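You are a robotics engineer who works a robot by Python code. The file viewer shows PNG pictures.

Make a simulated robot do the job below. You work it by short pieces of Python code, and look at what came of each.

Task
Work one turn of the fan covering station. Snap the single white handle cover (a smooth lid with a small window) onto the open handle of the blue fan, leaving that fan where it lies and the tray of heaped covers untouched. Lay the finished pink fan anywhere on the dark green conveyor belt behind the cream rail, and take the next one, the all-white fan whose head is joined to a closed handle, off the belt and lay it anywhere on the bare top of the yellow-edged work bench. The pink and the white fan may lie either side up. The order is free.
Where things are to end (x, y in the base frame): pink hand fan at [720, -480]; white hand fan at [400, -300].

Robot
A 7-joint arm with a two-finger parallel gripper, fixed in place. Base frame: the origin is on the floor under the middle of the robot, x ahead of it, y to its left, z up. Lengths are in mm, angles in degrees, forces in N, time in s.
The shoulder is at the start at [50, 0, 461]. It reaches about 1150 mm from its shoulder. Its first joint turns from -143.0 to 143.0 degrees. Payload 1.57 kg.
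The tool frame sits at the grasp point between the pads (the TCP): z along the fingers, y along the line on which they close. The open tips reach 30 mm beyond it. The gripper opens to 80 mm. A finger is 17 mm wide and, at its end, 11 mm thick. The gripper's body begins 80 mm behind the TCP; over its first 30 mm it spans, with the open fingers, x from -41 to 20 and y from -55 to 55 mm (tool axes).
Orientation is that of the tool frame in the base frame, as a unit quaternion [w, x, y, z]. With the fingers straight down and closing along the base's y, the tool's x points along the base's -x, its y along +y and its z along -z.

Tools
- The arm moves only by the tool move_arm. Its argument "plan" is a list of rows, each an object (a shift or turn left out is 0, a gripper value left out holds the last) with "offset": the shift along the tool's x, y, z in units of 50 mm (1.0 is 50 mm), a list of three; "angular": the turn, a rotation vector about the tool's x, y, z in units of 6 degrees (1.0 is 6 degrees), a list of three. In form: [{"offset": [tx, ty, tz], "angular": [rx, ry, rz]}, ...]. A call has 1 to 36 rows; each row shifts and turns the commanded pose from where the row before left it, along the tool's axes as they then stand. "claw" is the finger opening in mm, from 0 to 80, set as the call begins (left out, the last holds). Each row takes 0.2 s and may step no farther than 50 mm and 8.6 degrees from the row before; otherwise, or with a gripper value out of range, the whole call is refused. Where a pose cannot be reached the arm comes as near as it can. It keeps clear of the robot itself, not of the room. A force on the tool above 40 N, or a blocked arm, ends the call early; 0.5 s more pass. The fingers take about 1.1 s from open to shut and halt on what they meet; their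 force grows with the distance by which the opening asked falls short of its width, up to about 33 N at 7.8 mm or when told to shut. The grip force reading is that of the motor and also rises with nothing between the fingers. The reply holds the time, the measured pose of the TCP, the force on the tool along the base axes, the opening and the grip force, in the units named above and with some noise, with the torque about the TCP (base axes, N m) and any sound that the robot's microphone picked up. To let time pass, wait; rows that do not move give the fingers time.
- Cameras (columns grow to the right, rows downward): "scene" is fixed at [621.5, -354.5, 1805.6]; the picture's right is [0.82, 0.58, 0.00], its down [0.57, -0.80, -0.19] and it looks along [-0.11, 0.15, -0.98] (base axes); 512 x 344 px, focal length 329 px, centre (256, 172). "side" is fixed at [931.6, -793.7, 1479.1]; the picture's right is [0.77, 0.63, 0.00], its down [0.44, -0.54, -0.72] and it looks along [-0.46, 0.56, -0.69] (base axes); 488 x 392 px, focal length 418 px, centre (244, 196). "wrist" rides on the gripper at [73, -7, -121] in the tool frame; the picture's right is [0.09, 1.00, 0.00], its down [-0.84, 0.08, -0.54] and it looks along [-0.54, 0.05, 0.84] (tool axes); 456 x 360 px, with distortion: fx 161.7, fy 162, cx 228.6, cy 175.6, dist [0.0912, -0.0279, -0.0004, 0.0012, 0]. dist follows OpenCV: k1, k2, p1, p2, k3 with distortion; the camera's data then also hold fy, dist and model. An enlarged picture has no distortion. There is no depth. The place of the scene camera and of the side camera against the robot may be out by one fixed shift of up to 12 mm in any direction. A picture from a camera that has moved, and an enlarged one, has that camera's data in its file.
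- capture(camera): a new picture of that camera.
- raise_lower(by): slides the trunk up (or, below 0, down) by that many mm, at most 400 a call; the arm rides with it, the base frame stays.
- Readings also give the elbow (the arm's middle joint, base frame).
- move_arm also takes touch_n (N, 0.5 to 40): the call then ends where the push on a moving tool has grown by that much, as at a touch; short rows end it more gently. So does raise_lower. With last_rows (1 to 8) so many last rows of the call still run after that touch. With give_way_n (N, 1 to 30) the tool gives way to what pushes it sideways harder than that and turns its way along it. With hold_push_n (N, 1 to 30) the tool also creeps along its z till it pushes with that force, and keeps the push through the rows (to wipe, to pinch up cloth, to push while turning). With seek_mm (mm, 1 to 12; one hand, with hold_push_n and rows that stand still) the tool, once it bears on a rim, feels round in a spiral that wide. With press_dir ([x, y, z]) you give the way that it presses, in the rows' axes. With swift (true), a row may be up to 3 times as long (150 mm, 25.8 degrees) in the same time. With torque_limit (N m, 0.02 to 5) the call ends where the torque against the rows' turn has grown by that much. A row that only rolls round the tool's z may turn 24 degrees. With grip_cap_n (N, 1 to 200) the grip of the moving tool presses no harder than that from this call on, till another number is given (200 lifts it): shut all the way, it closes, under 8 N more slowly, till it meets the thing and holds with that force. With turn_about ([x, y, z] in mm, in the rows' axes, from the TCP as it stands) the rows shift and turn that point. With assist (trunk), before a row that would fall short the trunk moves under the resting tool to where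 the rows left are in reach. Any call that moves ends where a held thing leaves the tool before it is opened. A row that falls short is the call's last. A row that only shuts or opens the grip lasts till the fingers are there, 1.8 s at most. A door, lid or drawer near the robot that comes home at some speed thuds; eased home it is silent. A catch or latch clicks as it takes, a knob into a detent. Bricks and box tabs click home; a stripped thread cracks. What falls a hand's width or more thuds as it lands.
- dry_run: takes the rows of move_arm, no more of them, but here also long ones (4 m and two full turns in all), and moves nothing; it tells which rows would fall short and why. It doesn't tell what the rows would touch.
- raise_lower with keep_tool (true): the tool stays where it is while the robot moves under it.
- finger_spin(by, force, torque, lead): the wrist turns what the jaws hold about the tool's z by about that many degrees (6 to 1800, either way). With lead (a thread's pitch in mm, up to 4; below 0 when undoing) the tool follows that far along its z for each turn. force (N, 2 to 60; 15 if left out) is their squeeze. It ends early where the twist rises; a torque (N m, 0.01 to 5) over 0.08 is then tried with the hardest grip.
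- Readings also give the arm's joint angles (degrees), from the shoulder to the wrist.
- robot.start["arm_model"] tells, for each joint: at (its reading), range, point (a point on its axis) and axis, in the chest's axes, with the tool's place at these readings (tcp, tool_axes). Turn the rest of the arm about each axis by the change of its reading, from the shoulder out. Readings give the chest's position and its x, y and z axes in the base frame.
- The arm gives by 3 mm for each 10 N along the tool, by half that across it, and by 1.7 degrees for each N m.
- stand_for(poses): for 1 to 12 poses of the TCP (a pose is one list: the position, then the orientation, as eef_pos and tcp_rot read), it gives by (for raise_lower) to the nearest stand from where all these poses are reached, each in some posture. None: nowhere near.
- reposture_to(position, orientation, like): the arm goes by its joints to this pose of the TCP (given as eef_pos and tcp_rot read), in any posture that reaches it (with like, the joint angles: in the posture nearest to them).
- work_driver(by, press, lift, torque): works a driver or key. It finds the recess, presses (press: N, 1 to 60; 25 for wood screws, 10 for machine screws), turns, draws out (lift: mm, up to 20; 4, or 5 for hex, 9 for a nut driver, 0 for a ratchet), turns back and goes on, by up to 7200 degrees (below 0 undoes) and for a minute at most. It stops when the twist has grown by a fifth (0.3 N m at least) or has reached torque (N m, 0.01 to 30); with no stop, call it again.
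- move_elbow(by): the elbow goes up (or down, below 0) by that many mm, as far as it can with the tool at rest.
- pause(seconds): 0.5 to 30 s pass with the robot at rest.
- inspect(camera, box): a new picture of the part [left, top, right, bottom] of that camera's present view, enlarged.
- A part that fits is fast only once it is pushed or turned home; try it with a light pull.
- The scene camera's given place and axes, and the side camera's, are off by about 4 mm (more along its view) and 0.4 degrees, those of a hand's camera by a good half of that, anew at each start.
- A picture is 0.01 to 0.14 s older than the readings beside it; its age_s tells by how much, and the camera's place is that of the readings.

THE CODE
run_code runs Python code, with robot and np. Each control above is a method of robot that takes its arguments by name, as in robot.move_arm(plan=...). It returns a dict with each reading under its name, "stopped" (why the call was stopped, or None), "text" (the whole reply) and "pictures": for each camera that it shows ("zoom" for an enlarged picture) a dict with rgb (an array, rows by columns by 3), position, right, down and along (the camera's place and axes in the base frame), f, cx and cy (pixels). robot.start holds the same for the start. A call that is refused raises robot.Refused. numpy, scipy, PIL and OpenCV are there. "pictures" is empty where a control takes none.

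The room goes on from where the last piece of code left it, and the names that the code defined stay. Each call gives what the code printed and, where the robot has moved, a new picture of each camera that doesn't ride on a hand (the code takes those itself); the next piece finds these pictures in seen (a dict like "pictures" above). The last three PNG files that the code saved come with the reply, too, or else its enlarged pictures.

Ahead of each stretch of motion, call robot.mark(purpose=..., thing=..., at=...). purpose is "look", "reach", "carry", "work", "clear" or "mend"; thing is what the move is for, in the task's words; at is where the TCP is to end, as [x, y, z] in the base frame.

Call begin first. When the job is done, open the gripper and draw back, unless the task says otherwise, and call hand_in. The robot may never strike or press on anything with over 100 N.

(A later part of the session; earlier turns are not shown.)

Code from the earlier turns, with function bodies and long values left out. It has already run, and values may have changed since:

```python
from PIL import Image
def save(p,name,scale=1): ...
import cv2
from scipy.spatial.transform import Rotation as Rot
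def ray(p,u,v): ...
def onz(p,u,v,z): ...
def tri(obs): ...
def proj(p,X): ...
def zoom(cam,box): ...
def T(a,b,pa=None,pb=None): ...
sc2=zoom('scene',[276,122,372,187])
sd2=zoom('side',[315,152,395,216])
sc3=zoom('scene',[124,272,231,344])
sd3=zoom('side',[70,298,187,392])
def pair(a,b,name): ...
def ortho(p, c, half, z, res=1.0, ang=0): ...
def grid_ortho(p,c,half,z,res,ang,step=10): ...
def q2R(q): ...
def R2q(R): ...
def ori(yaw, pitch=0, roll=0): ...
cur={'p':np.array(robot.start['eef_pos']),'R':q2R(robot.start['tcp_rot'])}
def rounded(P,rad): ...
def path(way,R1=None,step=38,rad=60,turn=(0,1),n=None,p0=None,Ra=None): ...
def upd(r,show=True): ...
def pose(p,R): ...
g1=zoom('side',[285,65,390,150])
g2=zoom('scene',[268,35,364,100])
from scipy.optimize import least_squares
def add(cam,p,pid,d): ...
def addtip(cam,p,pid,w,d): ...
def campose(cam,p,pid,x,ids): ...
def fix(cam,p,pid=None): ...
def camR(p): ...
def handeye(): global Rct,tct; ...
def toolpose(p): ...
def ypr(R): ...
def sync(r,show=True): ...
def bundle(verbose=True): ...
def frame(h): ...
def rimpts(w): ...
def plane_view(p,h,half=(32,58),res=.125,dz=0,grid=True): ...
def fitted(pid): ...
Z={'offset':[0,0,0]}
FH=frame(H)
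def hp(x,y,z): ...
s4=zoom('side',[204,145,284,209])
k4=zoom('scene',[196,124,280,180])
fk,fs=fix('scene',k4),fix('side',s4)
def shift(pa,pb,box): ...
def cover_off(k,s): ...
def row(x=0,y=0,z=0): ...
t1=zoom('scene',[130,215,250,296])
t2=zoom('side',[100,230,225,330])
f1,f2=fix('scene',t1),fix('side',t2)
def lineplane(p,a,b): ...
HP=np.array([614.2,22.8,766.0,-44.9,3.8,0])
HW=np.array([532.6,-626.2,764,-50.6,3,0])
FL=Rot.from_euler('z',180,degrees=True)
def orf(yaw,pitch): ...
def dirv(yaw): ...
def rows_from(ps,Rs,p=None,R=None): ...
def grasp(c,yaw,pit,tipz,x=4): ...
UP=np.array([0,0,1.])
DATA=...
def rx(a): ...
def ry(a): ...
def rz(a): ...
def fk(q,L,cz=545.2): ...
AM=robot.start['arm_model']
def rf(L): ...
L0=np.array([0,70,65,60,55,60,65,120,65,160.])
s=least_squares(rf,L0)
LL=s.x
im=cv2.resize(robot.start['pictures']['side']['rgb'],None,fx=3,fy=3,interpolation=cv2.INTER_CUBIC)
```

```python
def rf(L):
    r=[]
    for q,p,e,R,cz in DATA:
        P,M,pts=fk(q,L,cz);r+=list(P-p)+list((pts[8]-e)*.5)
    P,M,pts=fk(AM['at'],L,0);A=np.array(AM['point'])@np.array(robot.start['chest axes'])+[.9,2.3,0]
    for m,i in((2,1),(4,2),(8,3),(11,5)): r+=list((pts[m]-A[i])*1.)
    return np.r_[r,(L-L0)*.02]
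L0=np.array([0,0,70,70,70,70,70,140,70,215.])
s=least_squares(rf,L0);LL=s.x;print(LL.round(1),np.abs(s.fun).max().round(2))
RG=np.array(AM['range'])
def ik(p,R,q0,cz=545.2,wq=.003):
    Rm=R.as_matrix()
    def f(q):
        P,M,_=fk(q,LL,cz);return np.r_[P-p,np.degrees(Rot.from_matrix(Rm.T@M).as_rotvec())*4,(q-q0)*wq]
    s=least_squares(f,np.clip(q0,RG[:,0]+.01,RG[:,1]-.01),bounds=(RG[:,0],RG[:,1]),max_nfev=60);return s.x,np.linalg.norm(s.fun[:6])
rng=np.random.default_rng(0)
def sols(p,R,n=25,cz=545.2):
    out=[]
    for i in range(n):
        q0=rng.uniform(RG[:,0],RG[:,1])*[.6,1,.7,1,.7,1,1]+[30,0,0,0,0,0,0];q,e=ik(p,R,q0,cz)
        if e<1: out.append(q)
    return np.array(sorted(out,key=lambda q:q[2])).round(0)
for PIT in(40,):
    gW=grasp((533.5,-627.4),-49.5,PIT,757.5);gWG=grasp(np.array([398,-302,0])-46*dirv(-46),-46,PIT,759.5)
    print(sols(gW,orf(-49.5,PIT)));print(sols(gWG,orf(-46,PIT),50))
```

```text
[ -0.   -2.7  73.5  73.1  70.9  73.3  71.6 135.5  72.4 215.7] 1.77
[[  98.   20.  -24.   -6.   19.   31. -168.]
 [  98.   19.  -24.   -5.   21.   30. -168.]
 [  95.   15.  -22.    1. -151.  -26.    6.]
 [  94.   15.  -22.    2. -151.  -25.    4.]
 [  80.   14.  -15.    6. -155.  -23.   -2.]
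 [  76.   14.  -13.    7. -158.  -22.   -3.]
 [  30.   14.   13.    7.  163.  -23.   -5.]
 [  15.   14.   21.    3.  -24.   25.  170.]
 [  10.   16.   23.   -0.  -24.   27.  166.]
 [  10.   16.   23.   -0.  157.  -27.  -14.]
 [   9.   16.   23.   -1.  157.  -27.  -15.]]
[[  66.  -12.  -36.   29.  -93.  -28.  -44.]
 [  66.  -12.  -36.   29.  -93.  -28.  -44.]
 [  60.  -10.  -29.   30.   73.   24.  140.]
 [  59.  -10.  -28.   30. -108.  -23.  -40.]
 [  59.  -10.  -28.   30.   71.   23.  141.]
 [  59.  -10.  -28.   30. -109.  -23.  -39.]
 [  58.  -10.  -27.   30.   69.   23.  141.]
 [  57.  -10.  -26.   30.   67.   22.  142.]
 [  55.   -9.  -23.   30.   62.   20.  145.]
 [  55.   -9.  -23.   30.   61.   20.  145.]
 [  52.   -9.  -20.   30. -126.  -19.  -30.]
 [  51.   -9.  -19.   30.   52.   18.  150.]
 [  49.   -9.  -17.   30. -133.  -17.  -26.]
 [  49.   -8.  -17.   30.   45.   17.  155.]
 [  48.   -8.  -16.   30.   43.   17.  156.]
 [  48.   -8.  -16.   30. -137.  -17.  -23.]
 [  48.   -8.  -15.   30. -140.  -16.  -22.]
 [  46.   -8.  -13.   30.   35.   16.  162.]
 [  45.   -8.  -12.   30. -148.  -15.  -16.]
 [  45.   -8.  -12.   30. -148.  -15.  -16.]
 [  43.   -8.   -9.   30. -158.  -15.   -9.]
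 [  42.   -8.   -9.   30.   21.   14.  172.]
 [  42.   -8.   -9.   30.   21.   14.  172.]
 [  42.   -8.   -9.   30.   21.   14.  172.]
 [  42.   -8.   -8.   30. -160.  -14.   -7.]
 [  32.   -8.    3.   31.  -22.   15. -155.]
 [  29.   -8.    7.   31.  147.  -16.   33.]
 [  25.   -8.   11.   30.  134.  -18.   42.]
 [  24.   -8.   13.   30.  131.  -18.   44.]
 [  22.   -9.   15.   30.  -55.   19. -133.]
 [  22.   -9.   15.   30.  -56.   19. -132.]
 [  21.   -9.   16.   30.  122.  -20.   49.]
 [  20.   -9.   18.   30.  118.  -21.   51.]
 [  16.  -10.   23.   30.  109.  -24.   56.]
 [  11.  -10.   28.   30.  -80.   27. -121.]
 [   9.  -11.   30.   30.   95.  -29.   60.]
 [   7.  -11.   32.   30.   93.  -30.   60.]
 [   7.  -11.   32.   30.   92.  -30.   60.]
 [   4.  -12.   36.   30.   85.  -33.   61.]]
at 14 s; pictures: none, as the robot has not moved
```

```python
def grasp(c,yaw,pit,tipz,x=4):
    tip=np.array([c[0],c[1],tipz])+x*dirv(yaw);return tip-ori(yaw,pit).apply([0,0,30])
for cz in(545.2,574):
  for x in(4,-10):
    for PIT in(26,28,30,32,34,36,38):
        g=grasp((533.5,-627.4),-49.5,PIT,759,x);R=ori(-49.5,PIT);q=np.array([52,12,0,10,0,22,0.]);top=None
        for dz in range(0,70,5):
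            q1,e=ik(g+dz*UP,R,q,cz)
            if e>.5: break
            if dz==0:qg=q1
            top=dz;q=q1
        print(cz,x,PIT,'lift',top,'cam',(g+R.apply(tct)).round(),qg.round() if top is not None else '')
# camera body from the start views
fa,fb=fix('side',g1),fix('scene',g2);T0=fitted(0)
print(proj(fa,T0['p']+T0['R'].apply(tct))*2,proj(fb,T0['p']+T0['R'].apply(tct))*2)
for a,b in[((306,241),(335,190)),((278,181),(311,143)),((362,222),(392,193)),((338,165),(372,145))]:
    X,e=tri([(fa,a[0]/2,a[1]/2),(fb,b[0]/2,b[1]/2)]);print(T0['R'].inv().apply(X-T0['p']).round(1),np.round(e,1))
```

```text
545.2 4 26 lift None cam [ 445. -534.  863.] 
545.2 4 28 lift None cam [ 443. -532.  858.] 
545.2 4 30 lift 0 cam [ 440. -529.  853.] [53. 21.  0. -5.  2. 36. -3.]
545.2 4 32 lift 15 cam [ 438. -527.  849.] [52. 18.  0.  1.  1. 30. -3.]
545.2 4 34 lift 35 cam [ 436. -524.  844.] [52. 16.  1.  4.  1. 28. -4.]
545.2 4 36 lift 50 cam [ 434. -522.  838.] [52. 15.  1.  6.  1. 25. -4.]
545.2 4 38 lift 65 cam [ 433. -520.  833.] [52. 14.  1.  7.  1. 23. -4.]
545.2 -10 26 lift None cam [ 436. -524.  863.] 
545.2 -10 28 lift 0 cam [ 433. -521.  858.] [53. 20.  0. -4.  2. 35. -3.]
545.2 -10 30 lift 20 cam [ 431. -519.  853.] [52. 17.  0.  1.  1. 31. -3.]
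545.2 -10 32 lift 35 cam [ 429. -516.  849.] [52. 16.  1.  4.  1. 28. -4.]
545.2 -10 34 lift 50 cam [ 427. -514.  844.] [52. 15.  1.  6.  1. 26. -4.]
545.2 -10 36 lift 65 cam [ 425. -512.  838.] [52. 14.  1.  7.  1. 24. -4.]
545.2 -10 38 lift 65 cam [ 424. -510.  833.] [52. 13.  1.  9.  1. 22. -4.]
574 4 26 lift None cam [ 445. -534.  863.] 
574 4 28 lift 10 cam [ 443. -532.  858.] [53. 20.  0. -1.  1. 33. -3.]
574 4 30 lift 25 cam [ 440. -529.  853.] [52. 18.  0.  2.  1. 29. -3.]
574 4 32 lift 45 cam [ 438. -527.  849.] [52. 16.  1.  5.  1. 27. -4.]
574 4 34 lift 65 cam [ 436. -524.  844.] [52. 15.  1.  6.  1. 25. -4.]
574 4 36 lift 65 cam [ 434. -522.  838.] [52. 14.  1.  8.  1. 23. -4.]
574 4 38 lift 65 cam [ 433. -520.  833.] [52. 14.  1.  9.  1. 21. -4.]
574 -10 26 lift 10 cam [ 436. -524.  863.] [53. 19.  0. -0.  1. 33. -3.]
574 -10 28 lift 30 cam [ 433. -521.  858.] [52. 17.  0.  3.  1. 30. -3.]
574 -10 30 lift 45 cam [ 431. -519.  853.] [52. 16.  1.  5.  1. 28. -4.]
574 -10 32 lift 65 cam [ 429. -516.  849.] [52. 15.  1.  7.  1. 26. -4.]
574 -10 34 lift 65 cam [ 427. -514.  844.] [52. 14.  1.  8.  1. 24. -4.]
574 -10 36 lift 65 cam [ 425. -512.  838.] [52. 13.  1. 10.  1. 22. -4.]
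574 -10 38 lift 65 cam [ 424. -510.  833.] [52. 13.  1. 11.  1. 20. -4.]
[[345.83533179 227.77082299]] [[380.70168768 173.47978872]]
[  81.7  -17.7 -118.2] [0.4 0.4]
[  92.4  -20.4 -137. ] [0.2 0.2]
[  64.4  -15.2 -130.1] [0.7 0.7]
[  74.7  -15.9 -146.8] [0.2 0.2]
at 14 s; pictures: none, as the robot has not moved
```

```python
for PIT in (34,36):
    gP=grasp(HP,-44.9,PIT,759);gPG=grasp(np.array([720,-480,0])-46*dirv(-42),-42,PIT,757)
    gW=grasp((533.5,-627.4),-49.5,PIT,758);gWG=grasp(np.array([398,-302,0])-46*dirv(-46),-46,PIT,760)
    ps=[cur['p']+40*UP,(500,-50,840),gP+45*UP-25*dirv(-45),gP,gP+60*UP,(660,-200,845),gPG+40*UP-20*dirv(-45),gPG,gPG+48*UP-32*dirv(-42),gW+48*UP-32*dirv(-49.5),gW,gW+30*UP,(570,-530,830),(520,-420,850),gWG+50*UP,gWG,gWG+70*UP-40*dirv(-45)]
    Rs=[cur['R'],ori(-45,20)]+[ori(-44.9,PIT)]*4+[ori(-42,PIT)]*3+[ori(-49.5,PIT)]*5+[ori(-46,PIT)]*3
    print(PIT,gP.round(),gPG.round(),gW.round(),gWG.round(),robot.dry_run(plan=rows_from(ps,Rs))['text'])
```

```text
34 [605.  32. 784.] [ 676. -441.  782.] [ 525. -618.  783.] [ 357. -260.  785.] every row is in reach
36 [605.  32. 783.] [ 676. -440.  781.] [ 525. -617.  782.] [ 357. -259.  784.] every row is in reach
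at 14 s; pictures: scene, side
```

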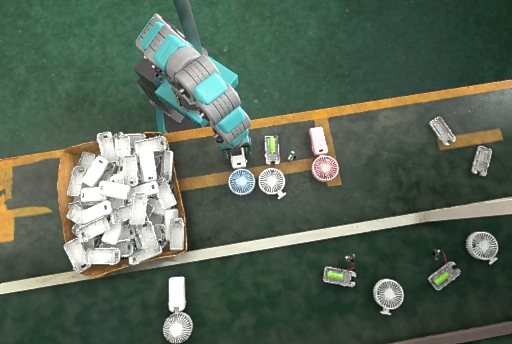

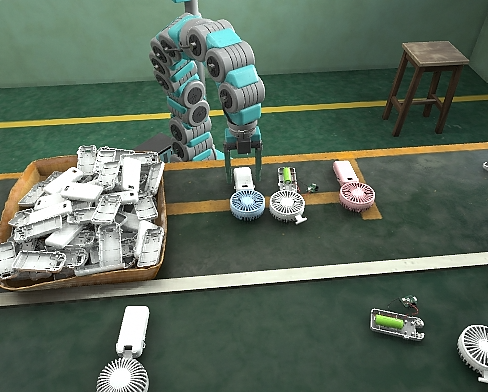

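```python
PIT=34
Rg=ori(-44.9,PIT);gP=grasp(HP,-44.9,PIT,760,2)
rows=path([cur['p']+[-3,3,45],gP-Rg.apply([0,0,62]),gP],Rg,step=34,rad=[28,28],turn=(.12,.78))
d=robot.dry_run(plan=rows)['text'];print(len(rows),d)
if d.startswith('every'):
    robot.mark(purpose='reach',thing='pink hand fan',at=gP.round(1).tolist())
    r=robot.move_arm(plan=rows,claw=66)
    w9=sync(r);print(gP)
    save(zoom('wrist',[140,70,320,212]),'a.png',2);save(zoom('side',[300,140,390,212]),'b.png',2)
    s9=zoom('side',[204,145,284,209]);k9=zoom('scene',[196,124,280,180]);cover_off(k9,s9);pair(k9,s9,'c.png')
```

```text
13 every row is in reach
clock: 18.0
eef_pos: [603.0, 33.5, 784.2]
tcp_rot: [0.269, 0.363, 0.885, -0.111]
contact_force: [-0.8, 0.6, -0.3]
wrist_torque: [0.01, -0.01, -0.02]
width: 65.8
grasp_force: 0.1
joint angles: [-4.6, 4.4, -9.7, 17.9, -9.2, 25.0, 58.2]
elbow: [263.2, 108.7, 1021.6]
joints allow a turn about the tool's z of: [130.0, -250.0]
trunk travel left (down, up): [-181.0, 29.0]
chest position: [1.9, 1.5, 545.5]
chest axes: [[1.0, 0.0, -0.0013], [0.0, 1.0, -0.0016], [0.0013, 0.0016, 1.0]]
by camera [601.98  34.33 783.34] [-44.79  33.68   0.04] stopped None
[603.73372136  33.22980805 784.87112718]
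Traceback (most recent call last):
  File "code33", line 10, in <module>
    s9=zoom('side',[204,145,284,209]);k9=zoom('scene',[196,124,280,180]);cover_off(k9,s9);pair(k9,s9,'c.png')
                                                                         ~~~~~~~~~^^^^^^^
  File "code23", line 11, in cover_off
    X0=tri([(fk,511/2,403/2),(fs,493/2,399/2)])[0];X,e=tri([(fk,(511+a[0])/2,(403+a[1])/2),(fs,(493+b[0])/2,(399+b[1])/2)])
       ~~~^^^^^^^^^^^^^^^^^^^^^^^^^^^^^^^^^^^^^
  File "code2", line 16, in tri
    o,d=ray(p,u,v);M=np.eye(3)-np.outer(d,d);A+=M;b+=M@o;rs.append((o,M))
        ~~~^^^^^^^
  File "code2", line 4, in ray
    if 'dist' in p and p.get('dist') is not None:
       ^^^^^^^^^^^
TypeError: argument of type 'function' is not iterable
at 18 s; pictures: scene, side, a.png, b.png
```

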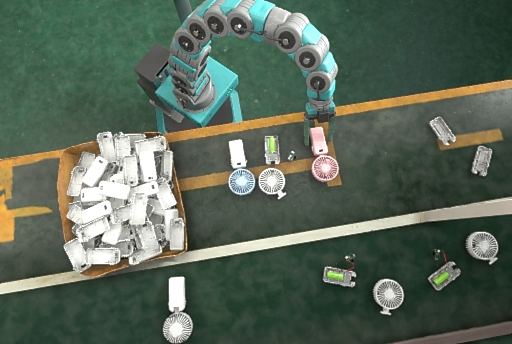

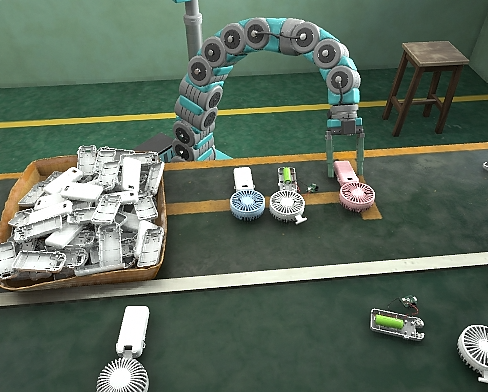

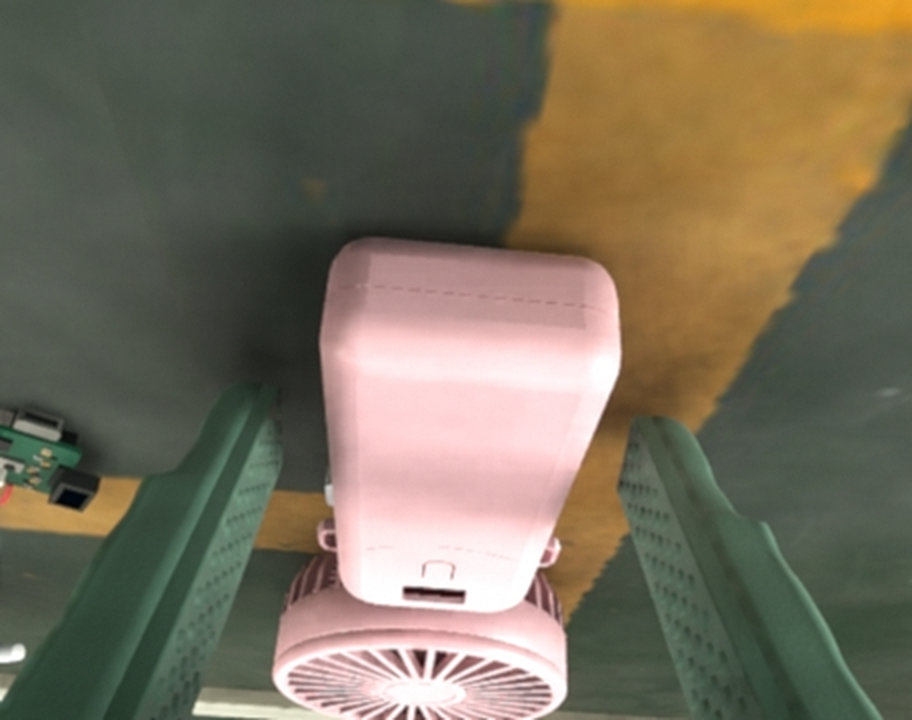

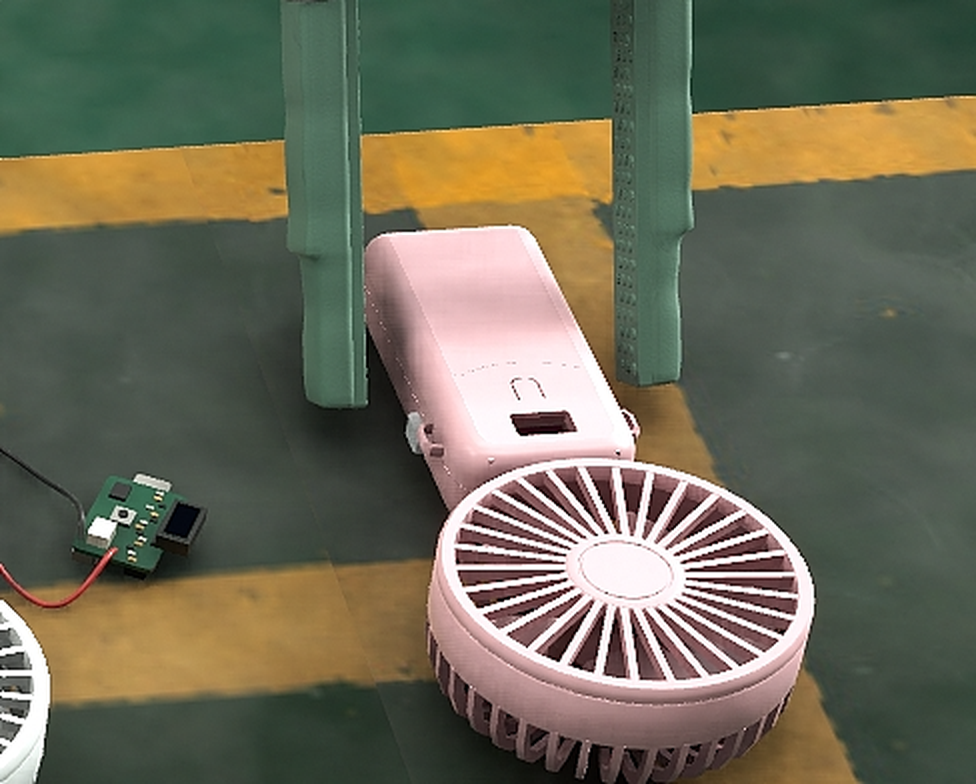

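```python
fkk=fix('scene',k4)
def cover_off(k,s):
    a,va=shift(k4,k,(470,392,570,500));b,vb=shift(s4,s,(420,392,595,505))
    X0=tri([(fkk,511/2,403/2),(fs,493/2,399/2)])[0];X,e=tri([(fkk,(511+a[0])/2,(403+a[1])/2),(fs,(493+b[0])/2,(399+b[1])/2)])
    o=FH.inv().apply(X-X0)+[-1.25,.45,12.3];print('cover offset',o.round(2),np.round([va,vb,e[0]],2));return o
cover_off(k9,s9);pair(k9,s9,'c.png')
r=robot.move_arm(plan=[Z],claw=0,grip_cap_n=30)
w10=sync(r);w10c=zoom('wrist',[140,90,320,232]);save(w10c,'a.png',2)
gP1=(cur['p']+np.array(r['eef_pos']))/2;cur['p']=gP1.copy()
Rg=ori(-42,33.8);gPG=np.array([720,-480,0])-(46+16.5)*dirv(-42);gPG[2]=gP1[2]-2
rows=path([gP1+62*UP,gPG+58*UP+[-14,30,0],gPG+8*UP],Rg,step=36,rad=[30,40],turn=(.15,.85))
print(gPG,len(rows),robot.dry_run(plan=rows)['text'])
```

```text
cover offset [-0.06 -0.23  0.09] [0.97 0.93 0.12]
clock: 19.2
eef_pos: [603.2, 33.7, 784.4]
tcp_rot: [0.267, 0.363, 0.885, -0.114]
contact_force: [0.1, -0.4, -0.1]
mean force: [0.25, -0.13, 0.58]
wrist_torque: [0.01, 0.01, -0.03]
width: 43.2
grasp_force: 32.6
joint angles: [-4.6, 4.5, -9.8, 17.8, -9.3, 25.2, 58.1]
elbow: [263.9, 111.6, 1018.5]
joints allow a turn about the tool's z of: [130.0, -250.0]
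trunk travel left (down, up): [-181.0, 29.0]
chest position: [1.9, 1.5, 545.5]
chest axes: [[1.0, 0.0, -0.0013], [0.0, 1.0, -0.0016], [0.0013, 0.0016, 1.0]]
by camera [602.84  34.9  784.6 ] [-44.58  33.73  -0.43] stopped None
[ 673.55344841 -438.1793371   782.49974415] 18 every row is in reach
at 19 s; pictures: scene, side, c.png, a.png
```

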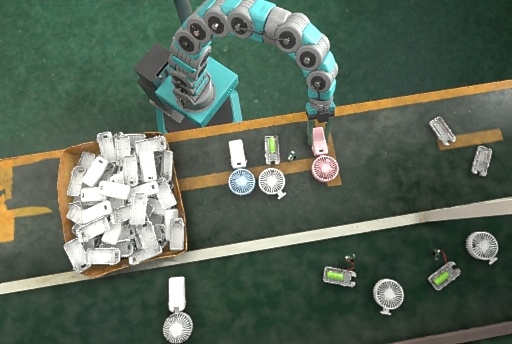

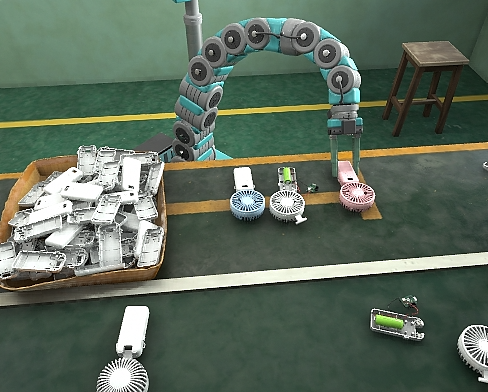

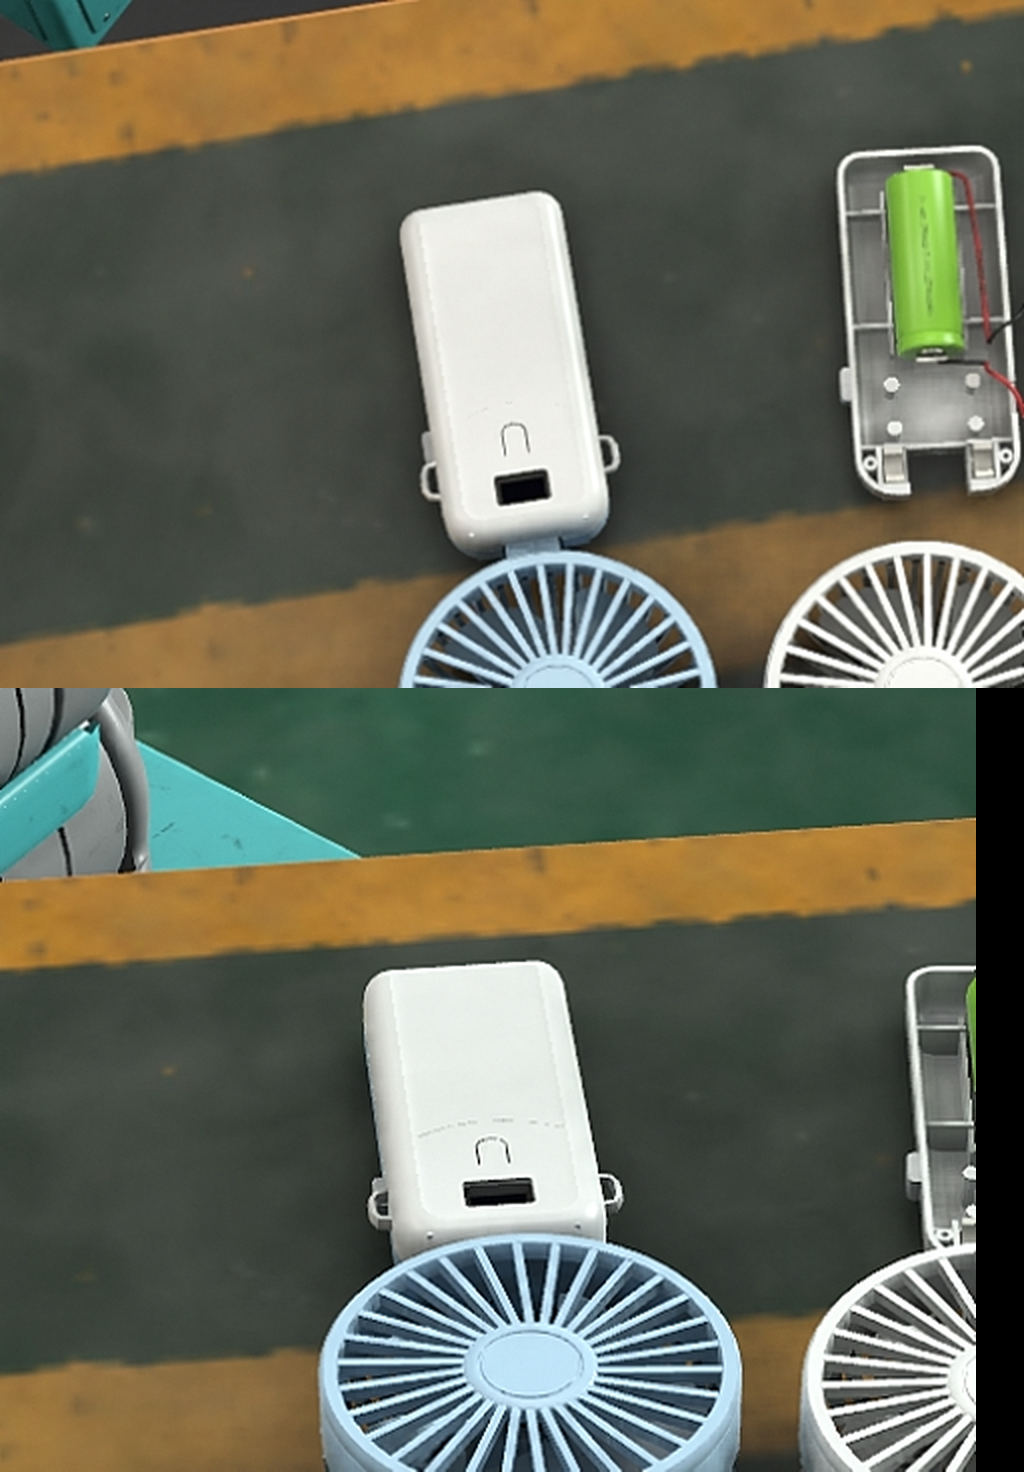

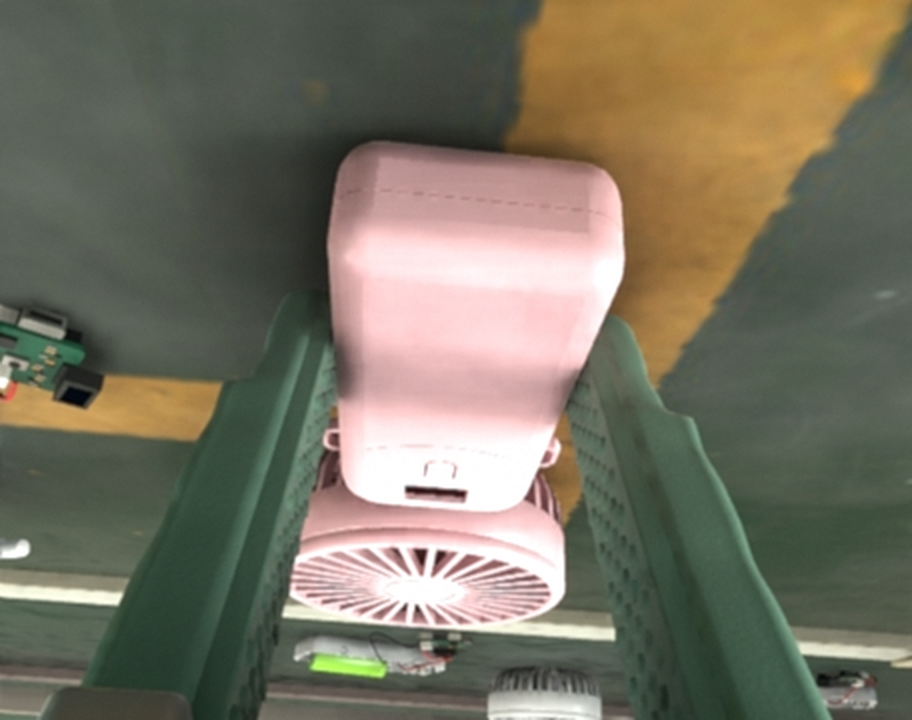

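```python
rows=path([gP1+58*UP+[8,-10,0],(680,-150,848),gPG+56*UP+[-6,30,0],gPG+9*UP],Rg,step=36,rad=[30,90,40],turn=(.15,.85))
d=robot.dry_run(plan=rows)['text'];print(len(rows),d)
if d.startswith('every'):
    robot.mark(purpose='carry',thing='pink hand fan',at=gPG.round(1).tolist())
    r=robot.move_arm(plan=rows)
    w11=sync(r);w11c=zoom('wrist',[140,90,320,232]);save(w11c,'a.png',2)
```

```text
18 every row is in reach
clock: 20.9
eef_pos: [652.5, -86.8, 845.5]
tcp_rot: [0.269, 0.361, 0.886, -0.108]
contact_force: [0.1, -0.5, 0.1]
wrist_torque: [-0.01, 0.03, -0.04]
width: 0.0
grasp_force: 26.0
joint angles: [3.1, 7.1, -3.7, 12.5, -16.3, 27.9, 43.6]
elbow: [309.8, 23.1, 1033.7]
joints allow a turn about the tool's z of: [130.0, -220.0]
trunk travel left (down, up): [-180.0, 30.0]
chest position: [2.1, 1.2, 545.5]
chest axes: [[1.0, 0.0, -0.0016], [0.0, 1.0, -0.0011], [0.0016, 0.0011, 1.0]]
stopped in row 7: the held thing left the tool; the commanded pose is now the measured one
by camera [651.97 -86.97 847.5 ] [-44.43  33.66   0.16] stopped stopped in row 7: the held thing left the tool; the commanded pose is now the measured one
at 21 s; pictures: scene, side, a.png
```

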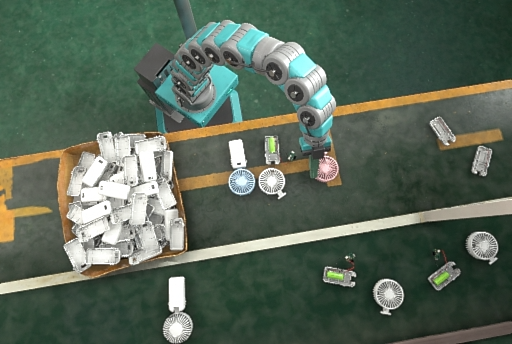

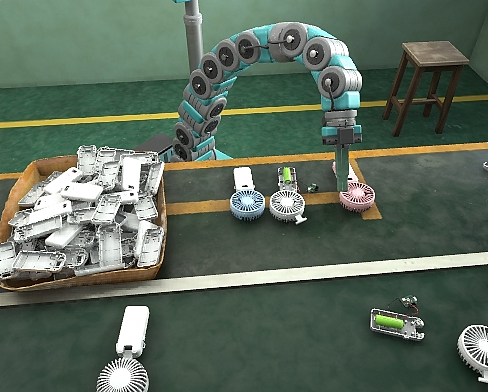

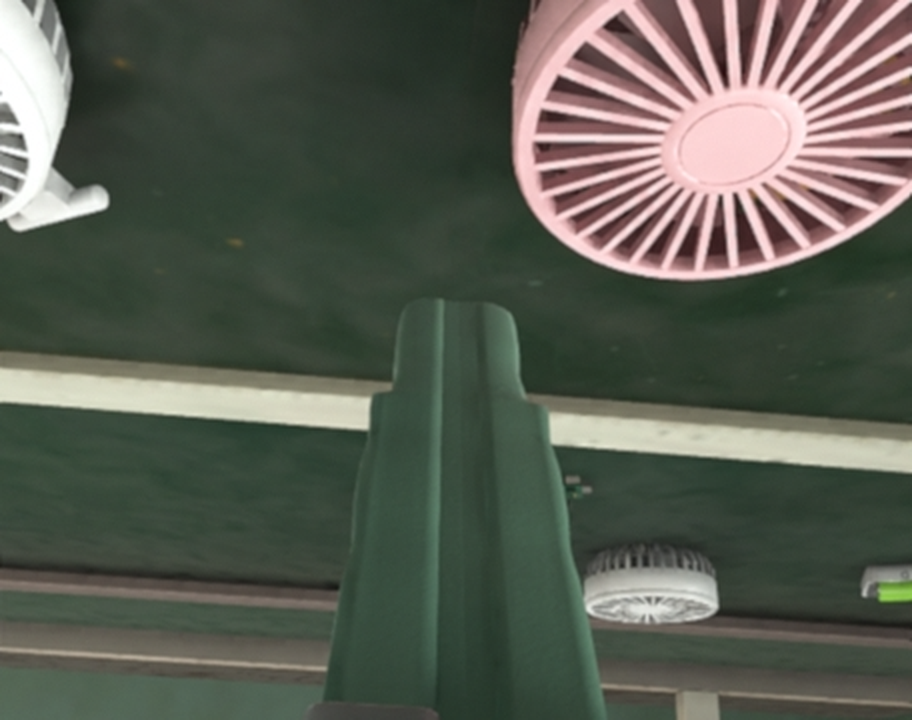

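```python
sc2b=zoom('scene',[276,122,372,187]); sd2b=zoom('side',[315,152,395,216])
save(sc2b,'a.png',2);save(sd2b,'b.png',2);w11d=zoom('wrist',[200,0,380,142]);save(w11d,'c.png',2)
```

```text
at 21 s; pictures: a.png, b.png, c.png
```

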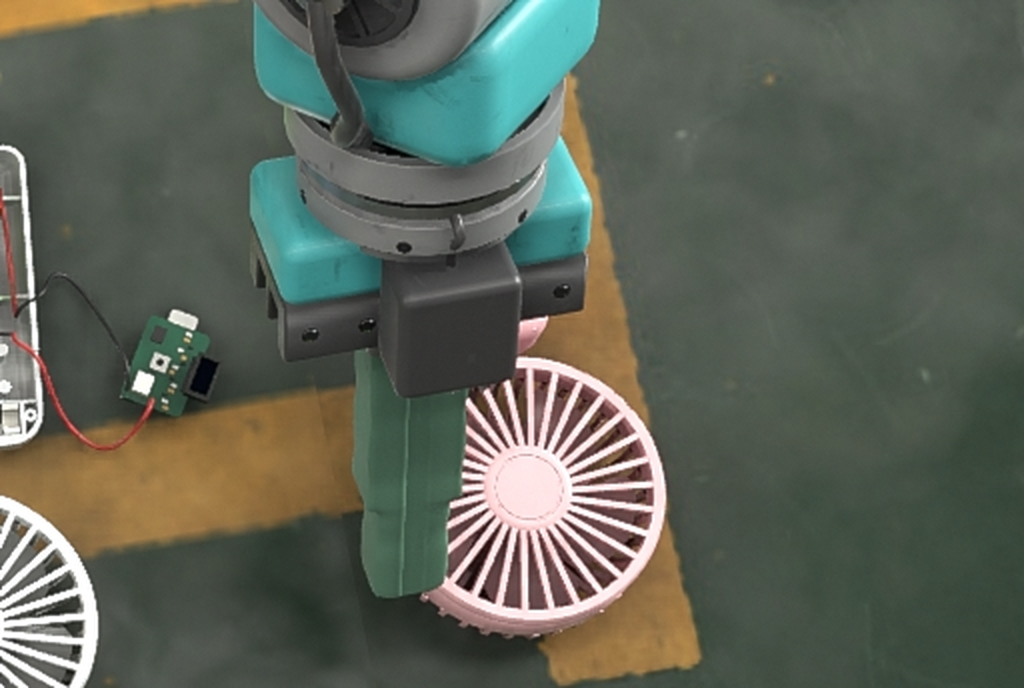

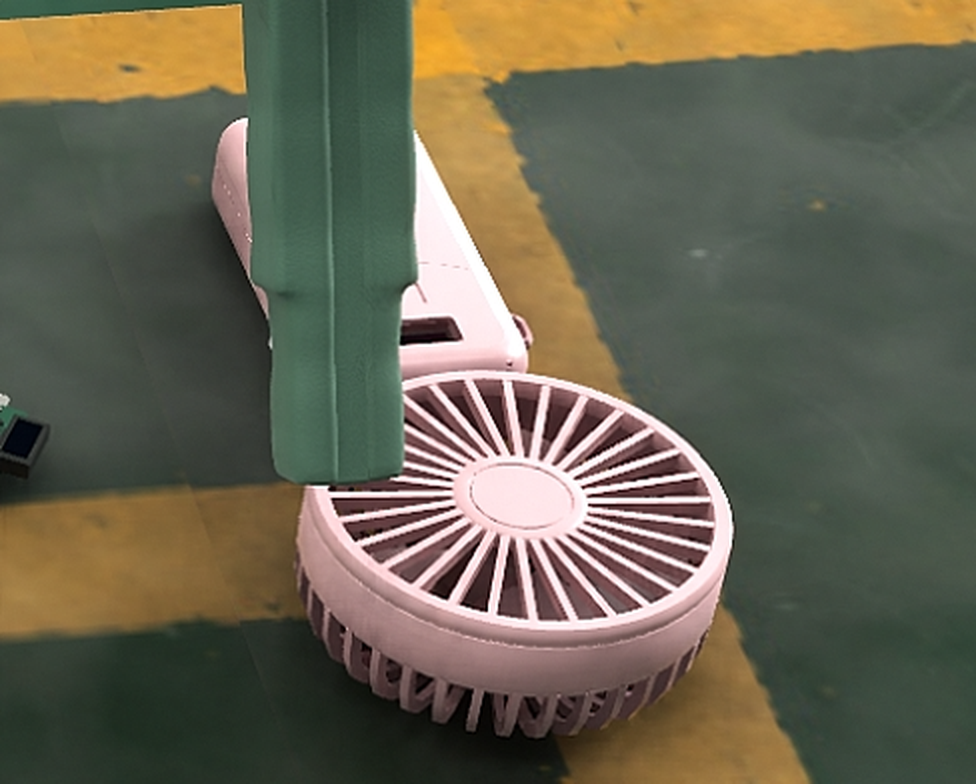

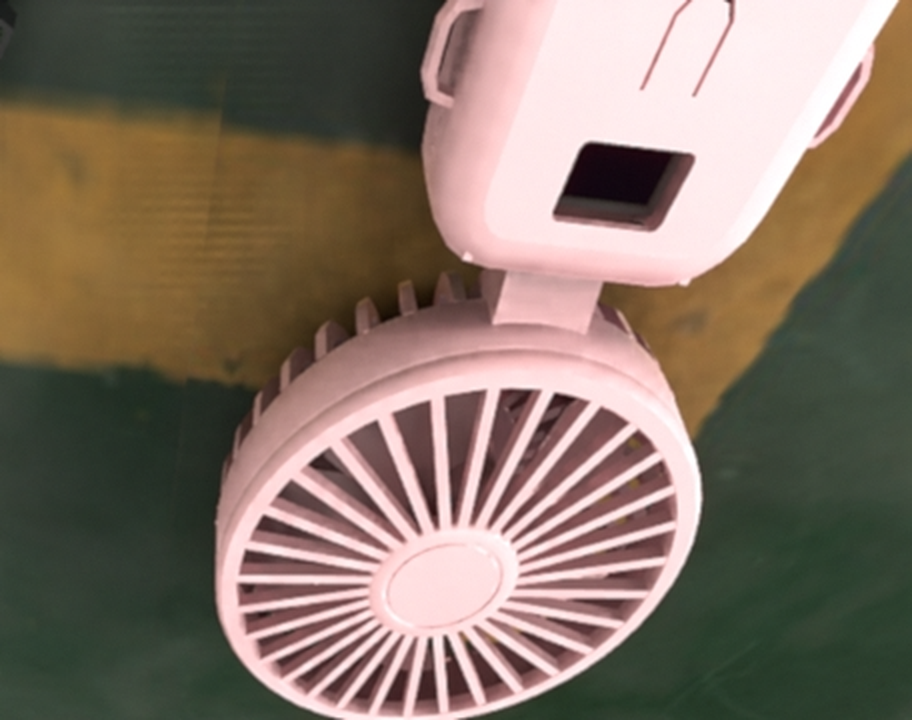

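```python
cur['p']=(cur['p']+np.array(r['eef_pos']))/2;cur['R']=Rot.concatenate([cur['R'],q2R(r['tcp_rot'])]).mean()
HP2=HP.copy();HP2[:3]+=frame(HP).apply([.5,-1.35,0]);HP2[3]=-44.2
Rg=ori(-44.2,33);gP=grasp(HP2,-44.2,33,757.5,2.5)
rows=path([gP+56*UP-12*dirv(-44.2),gP],Rg,step=19,rad=24)
d=robot.dry_run(plan=rows)['text'];print(len(rows),d)
if d.startswith('every'):
    robot.mark(purpose='mend',thing='pink hand fan',at=gP.round(1).tolist())
    r=robot.move_arm(plan=rows,claw=64,grip_cap_n=200)
    w12=sync(r);print(gP)
    w12c=zoom('wrist',[140,90,320,232]);save(w12c,'a.png',2);s12=zoom('side',[315,152,395,216]);save(s12,'b.png',2);k12=zoom('scene',[276,122,372,187]);save(k12,'c.png',2)
```

```text
12 every row is in reach
clock: 23.8
eef_pos: [603.5, 31.0, 782.4]
tcp_rot: [0.265, 0.362, 0.888, -0.105]
contact_force: [-0.8, -1.0, 0.2]
wrist_torque: [-0.06, 0.0, 0.02]
width: 64.4
grasp_force: 0.0
joint angles: [-3.6, 4.4, -9.8, 17.9, -7.9, 24.9, 56.7]
elbow: [266.5, 106.0, 1019.1]
joints allow a turn about the tool's z of: [130.0, -240.0]
trunk travel left (down, up): [-180.0, 30.0]
chest position: [1.9, 1.5, 545.5]
chest axes: [[1.0, 0.0, -0.0013], [0.0, 1.0, -0.0016], [0.0013, 0.0016, 1.0]]
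by camera [603.46  30.23 781.53] [-44.63  32.99   0.44] stopped None
[603.67901612  31.13976848 782.66011704]
at 24 s; pictures: scene, side, a.png, b.png, c.png
```

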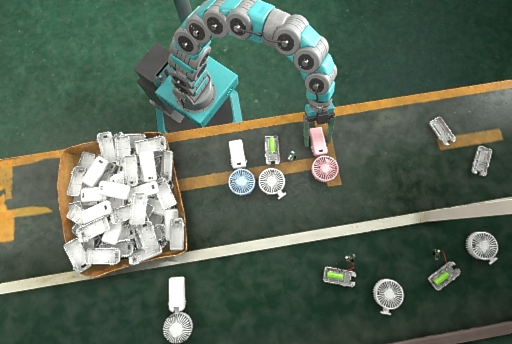

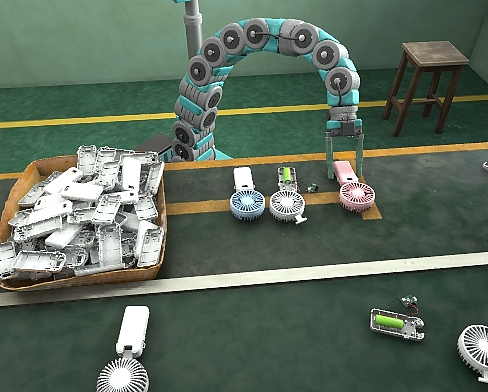

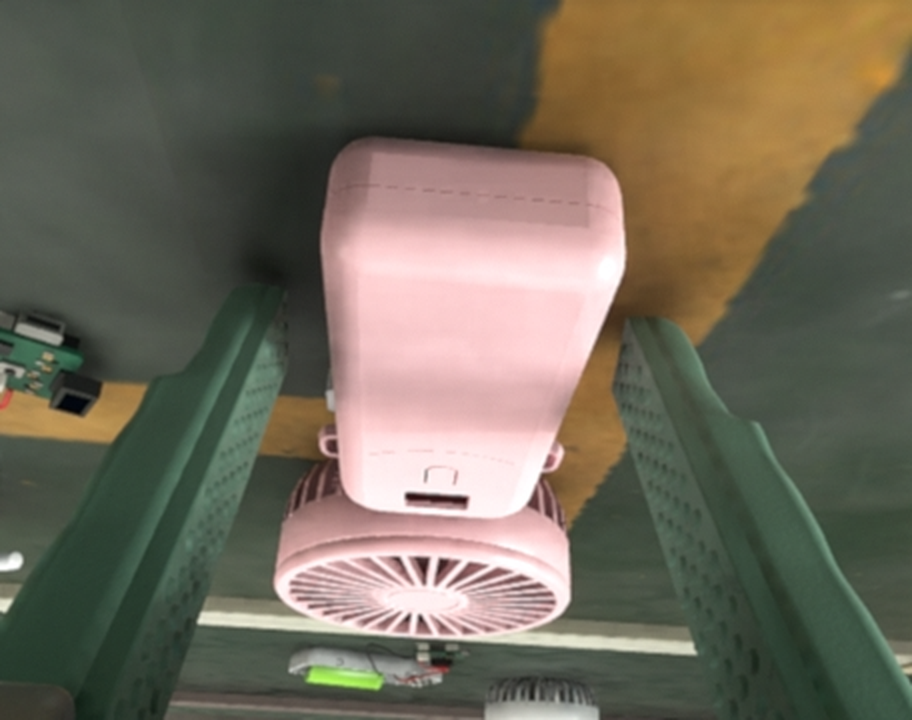

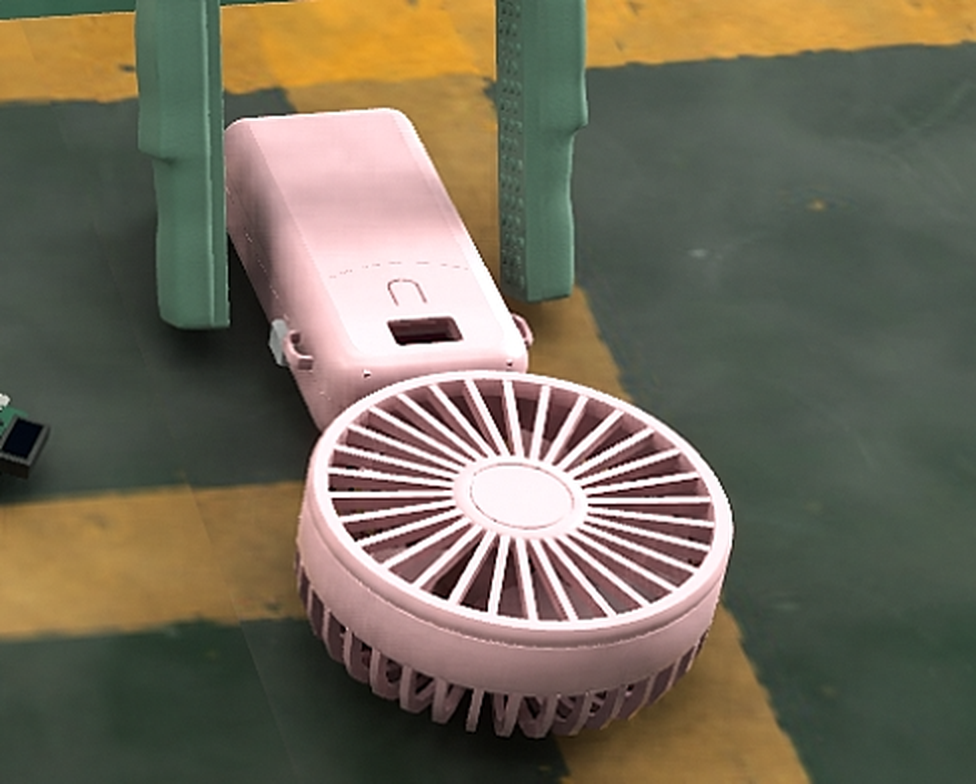

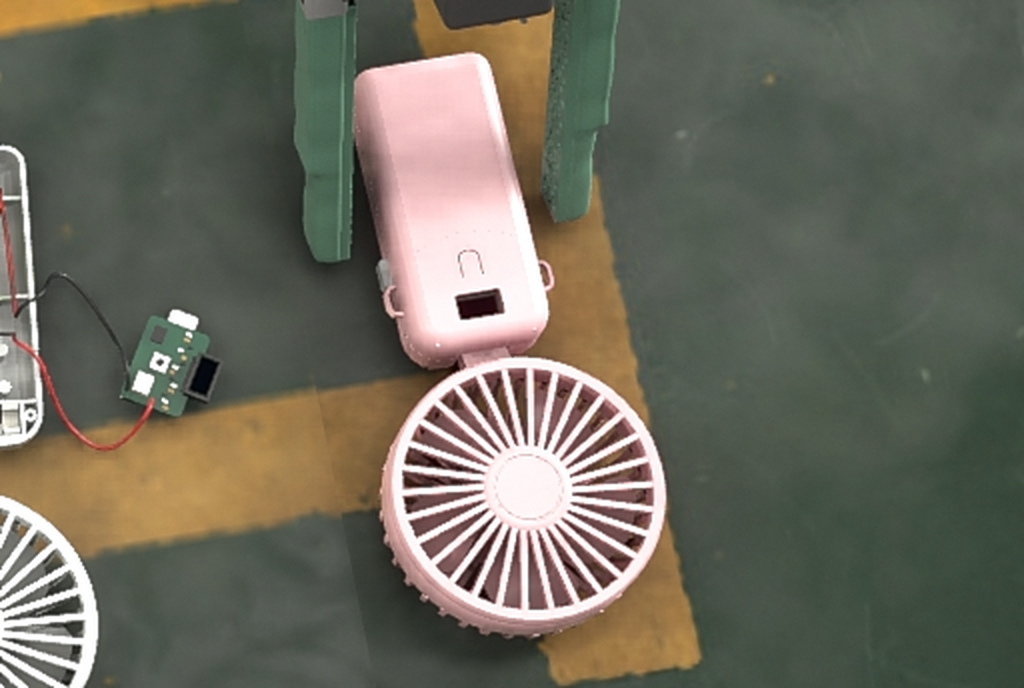

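```python
r=robot.move_arm(plan=[Z],claw=0)
w13=sync(r);w13c=zoom('wrist',[140,90,320,232]);s13=zoom('side',[315,152,395,216])
cur['p']=np.array([603.5,30.7,782.0]);cur['R']=ori(-44.4,33,.2);gP1=cur['p'].copy()
robot.mark(purpose='carry',thing='pink hand fan',at=[675,-439,780])
r=robot.move_arm(plan=rows_from([gP1+z*UP for z in(1,4,8,13)],[cur['R']]*4))
w14=sync(r);w14c=zoom('wrist',[140,90,320,232]);s14=zoom('side',[315,152,395,216])
pair(w13c,w14c,'a.png');pair(s13,s14,'b.png')
```

```text
clock: 25.1
eef_pos: [604.6, 31.9, 781.7]
tcp_rot: [0.264, 0.362, 0.887, -0.108]
contact_force: [0.6, -0.3, 3.2]
mean force: [0.34, -0.43, 0.95]
wrist_torque: [0.02, 0.0, -0.02]
width: 43.4
grasp_force: 32.9
joint angles: [-3.6, 4.4, -9.9, 17.8, -8.0, 25.0, 56.8]
elbow: [265.4, 107.3, 1019.5]
joints allow a turn about the tool's z of: [130.0, -240.0]
trunk travel left (down, up): [-180.0, 30.0]
chest position: [1.8, 1.4, 545.5]
chest axes: [[1.0, -0.0001, -0.0011], [0.0001, 1.0, -0.0015], [0.0011, 0.0015, 1.0]]
by camera [603.51  31.65 782.31] [-44.44  33.    -0.  ] stopped None
clock: 26.2
eef_pos: [603.4, 32.2, 794.8]
tcp_rot: [0.262, 0.361, 0.889, -0.108]
contact_force: [-0.5, -0.9, -0.6]
wrist_torque: [0.05, 0.06, -0.02]
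width: 43.4
grasp_force: 32.8
joint angles: [-3.4, 4.5, -9.6, 17.1, -8.2, 26.0, 56.0]
elbow: [267.5, 105.6, 1023.4]
joints allow a turn about the tool's z of: [130.0, -240.0]
trunk travel left (down, up): [-180.0, 30.0]
chest position: [1.9, 1.5, 545.5]
chest axes: [[1.0, 0.0, -0.0014], [0.0, 1.0, -0.0016], [0.0014, 0.0016, 1.0]]
by camera [602.95  31.7  795.83] [-44.39  32.87   0.04] stopped None
at 26 s; pictures: scene, side, a.png, b.png
```

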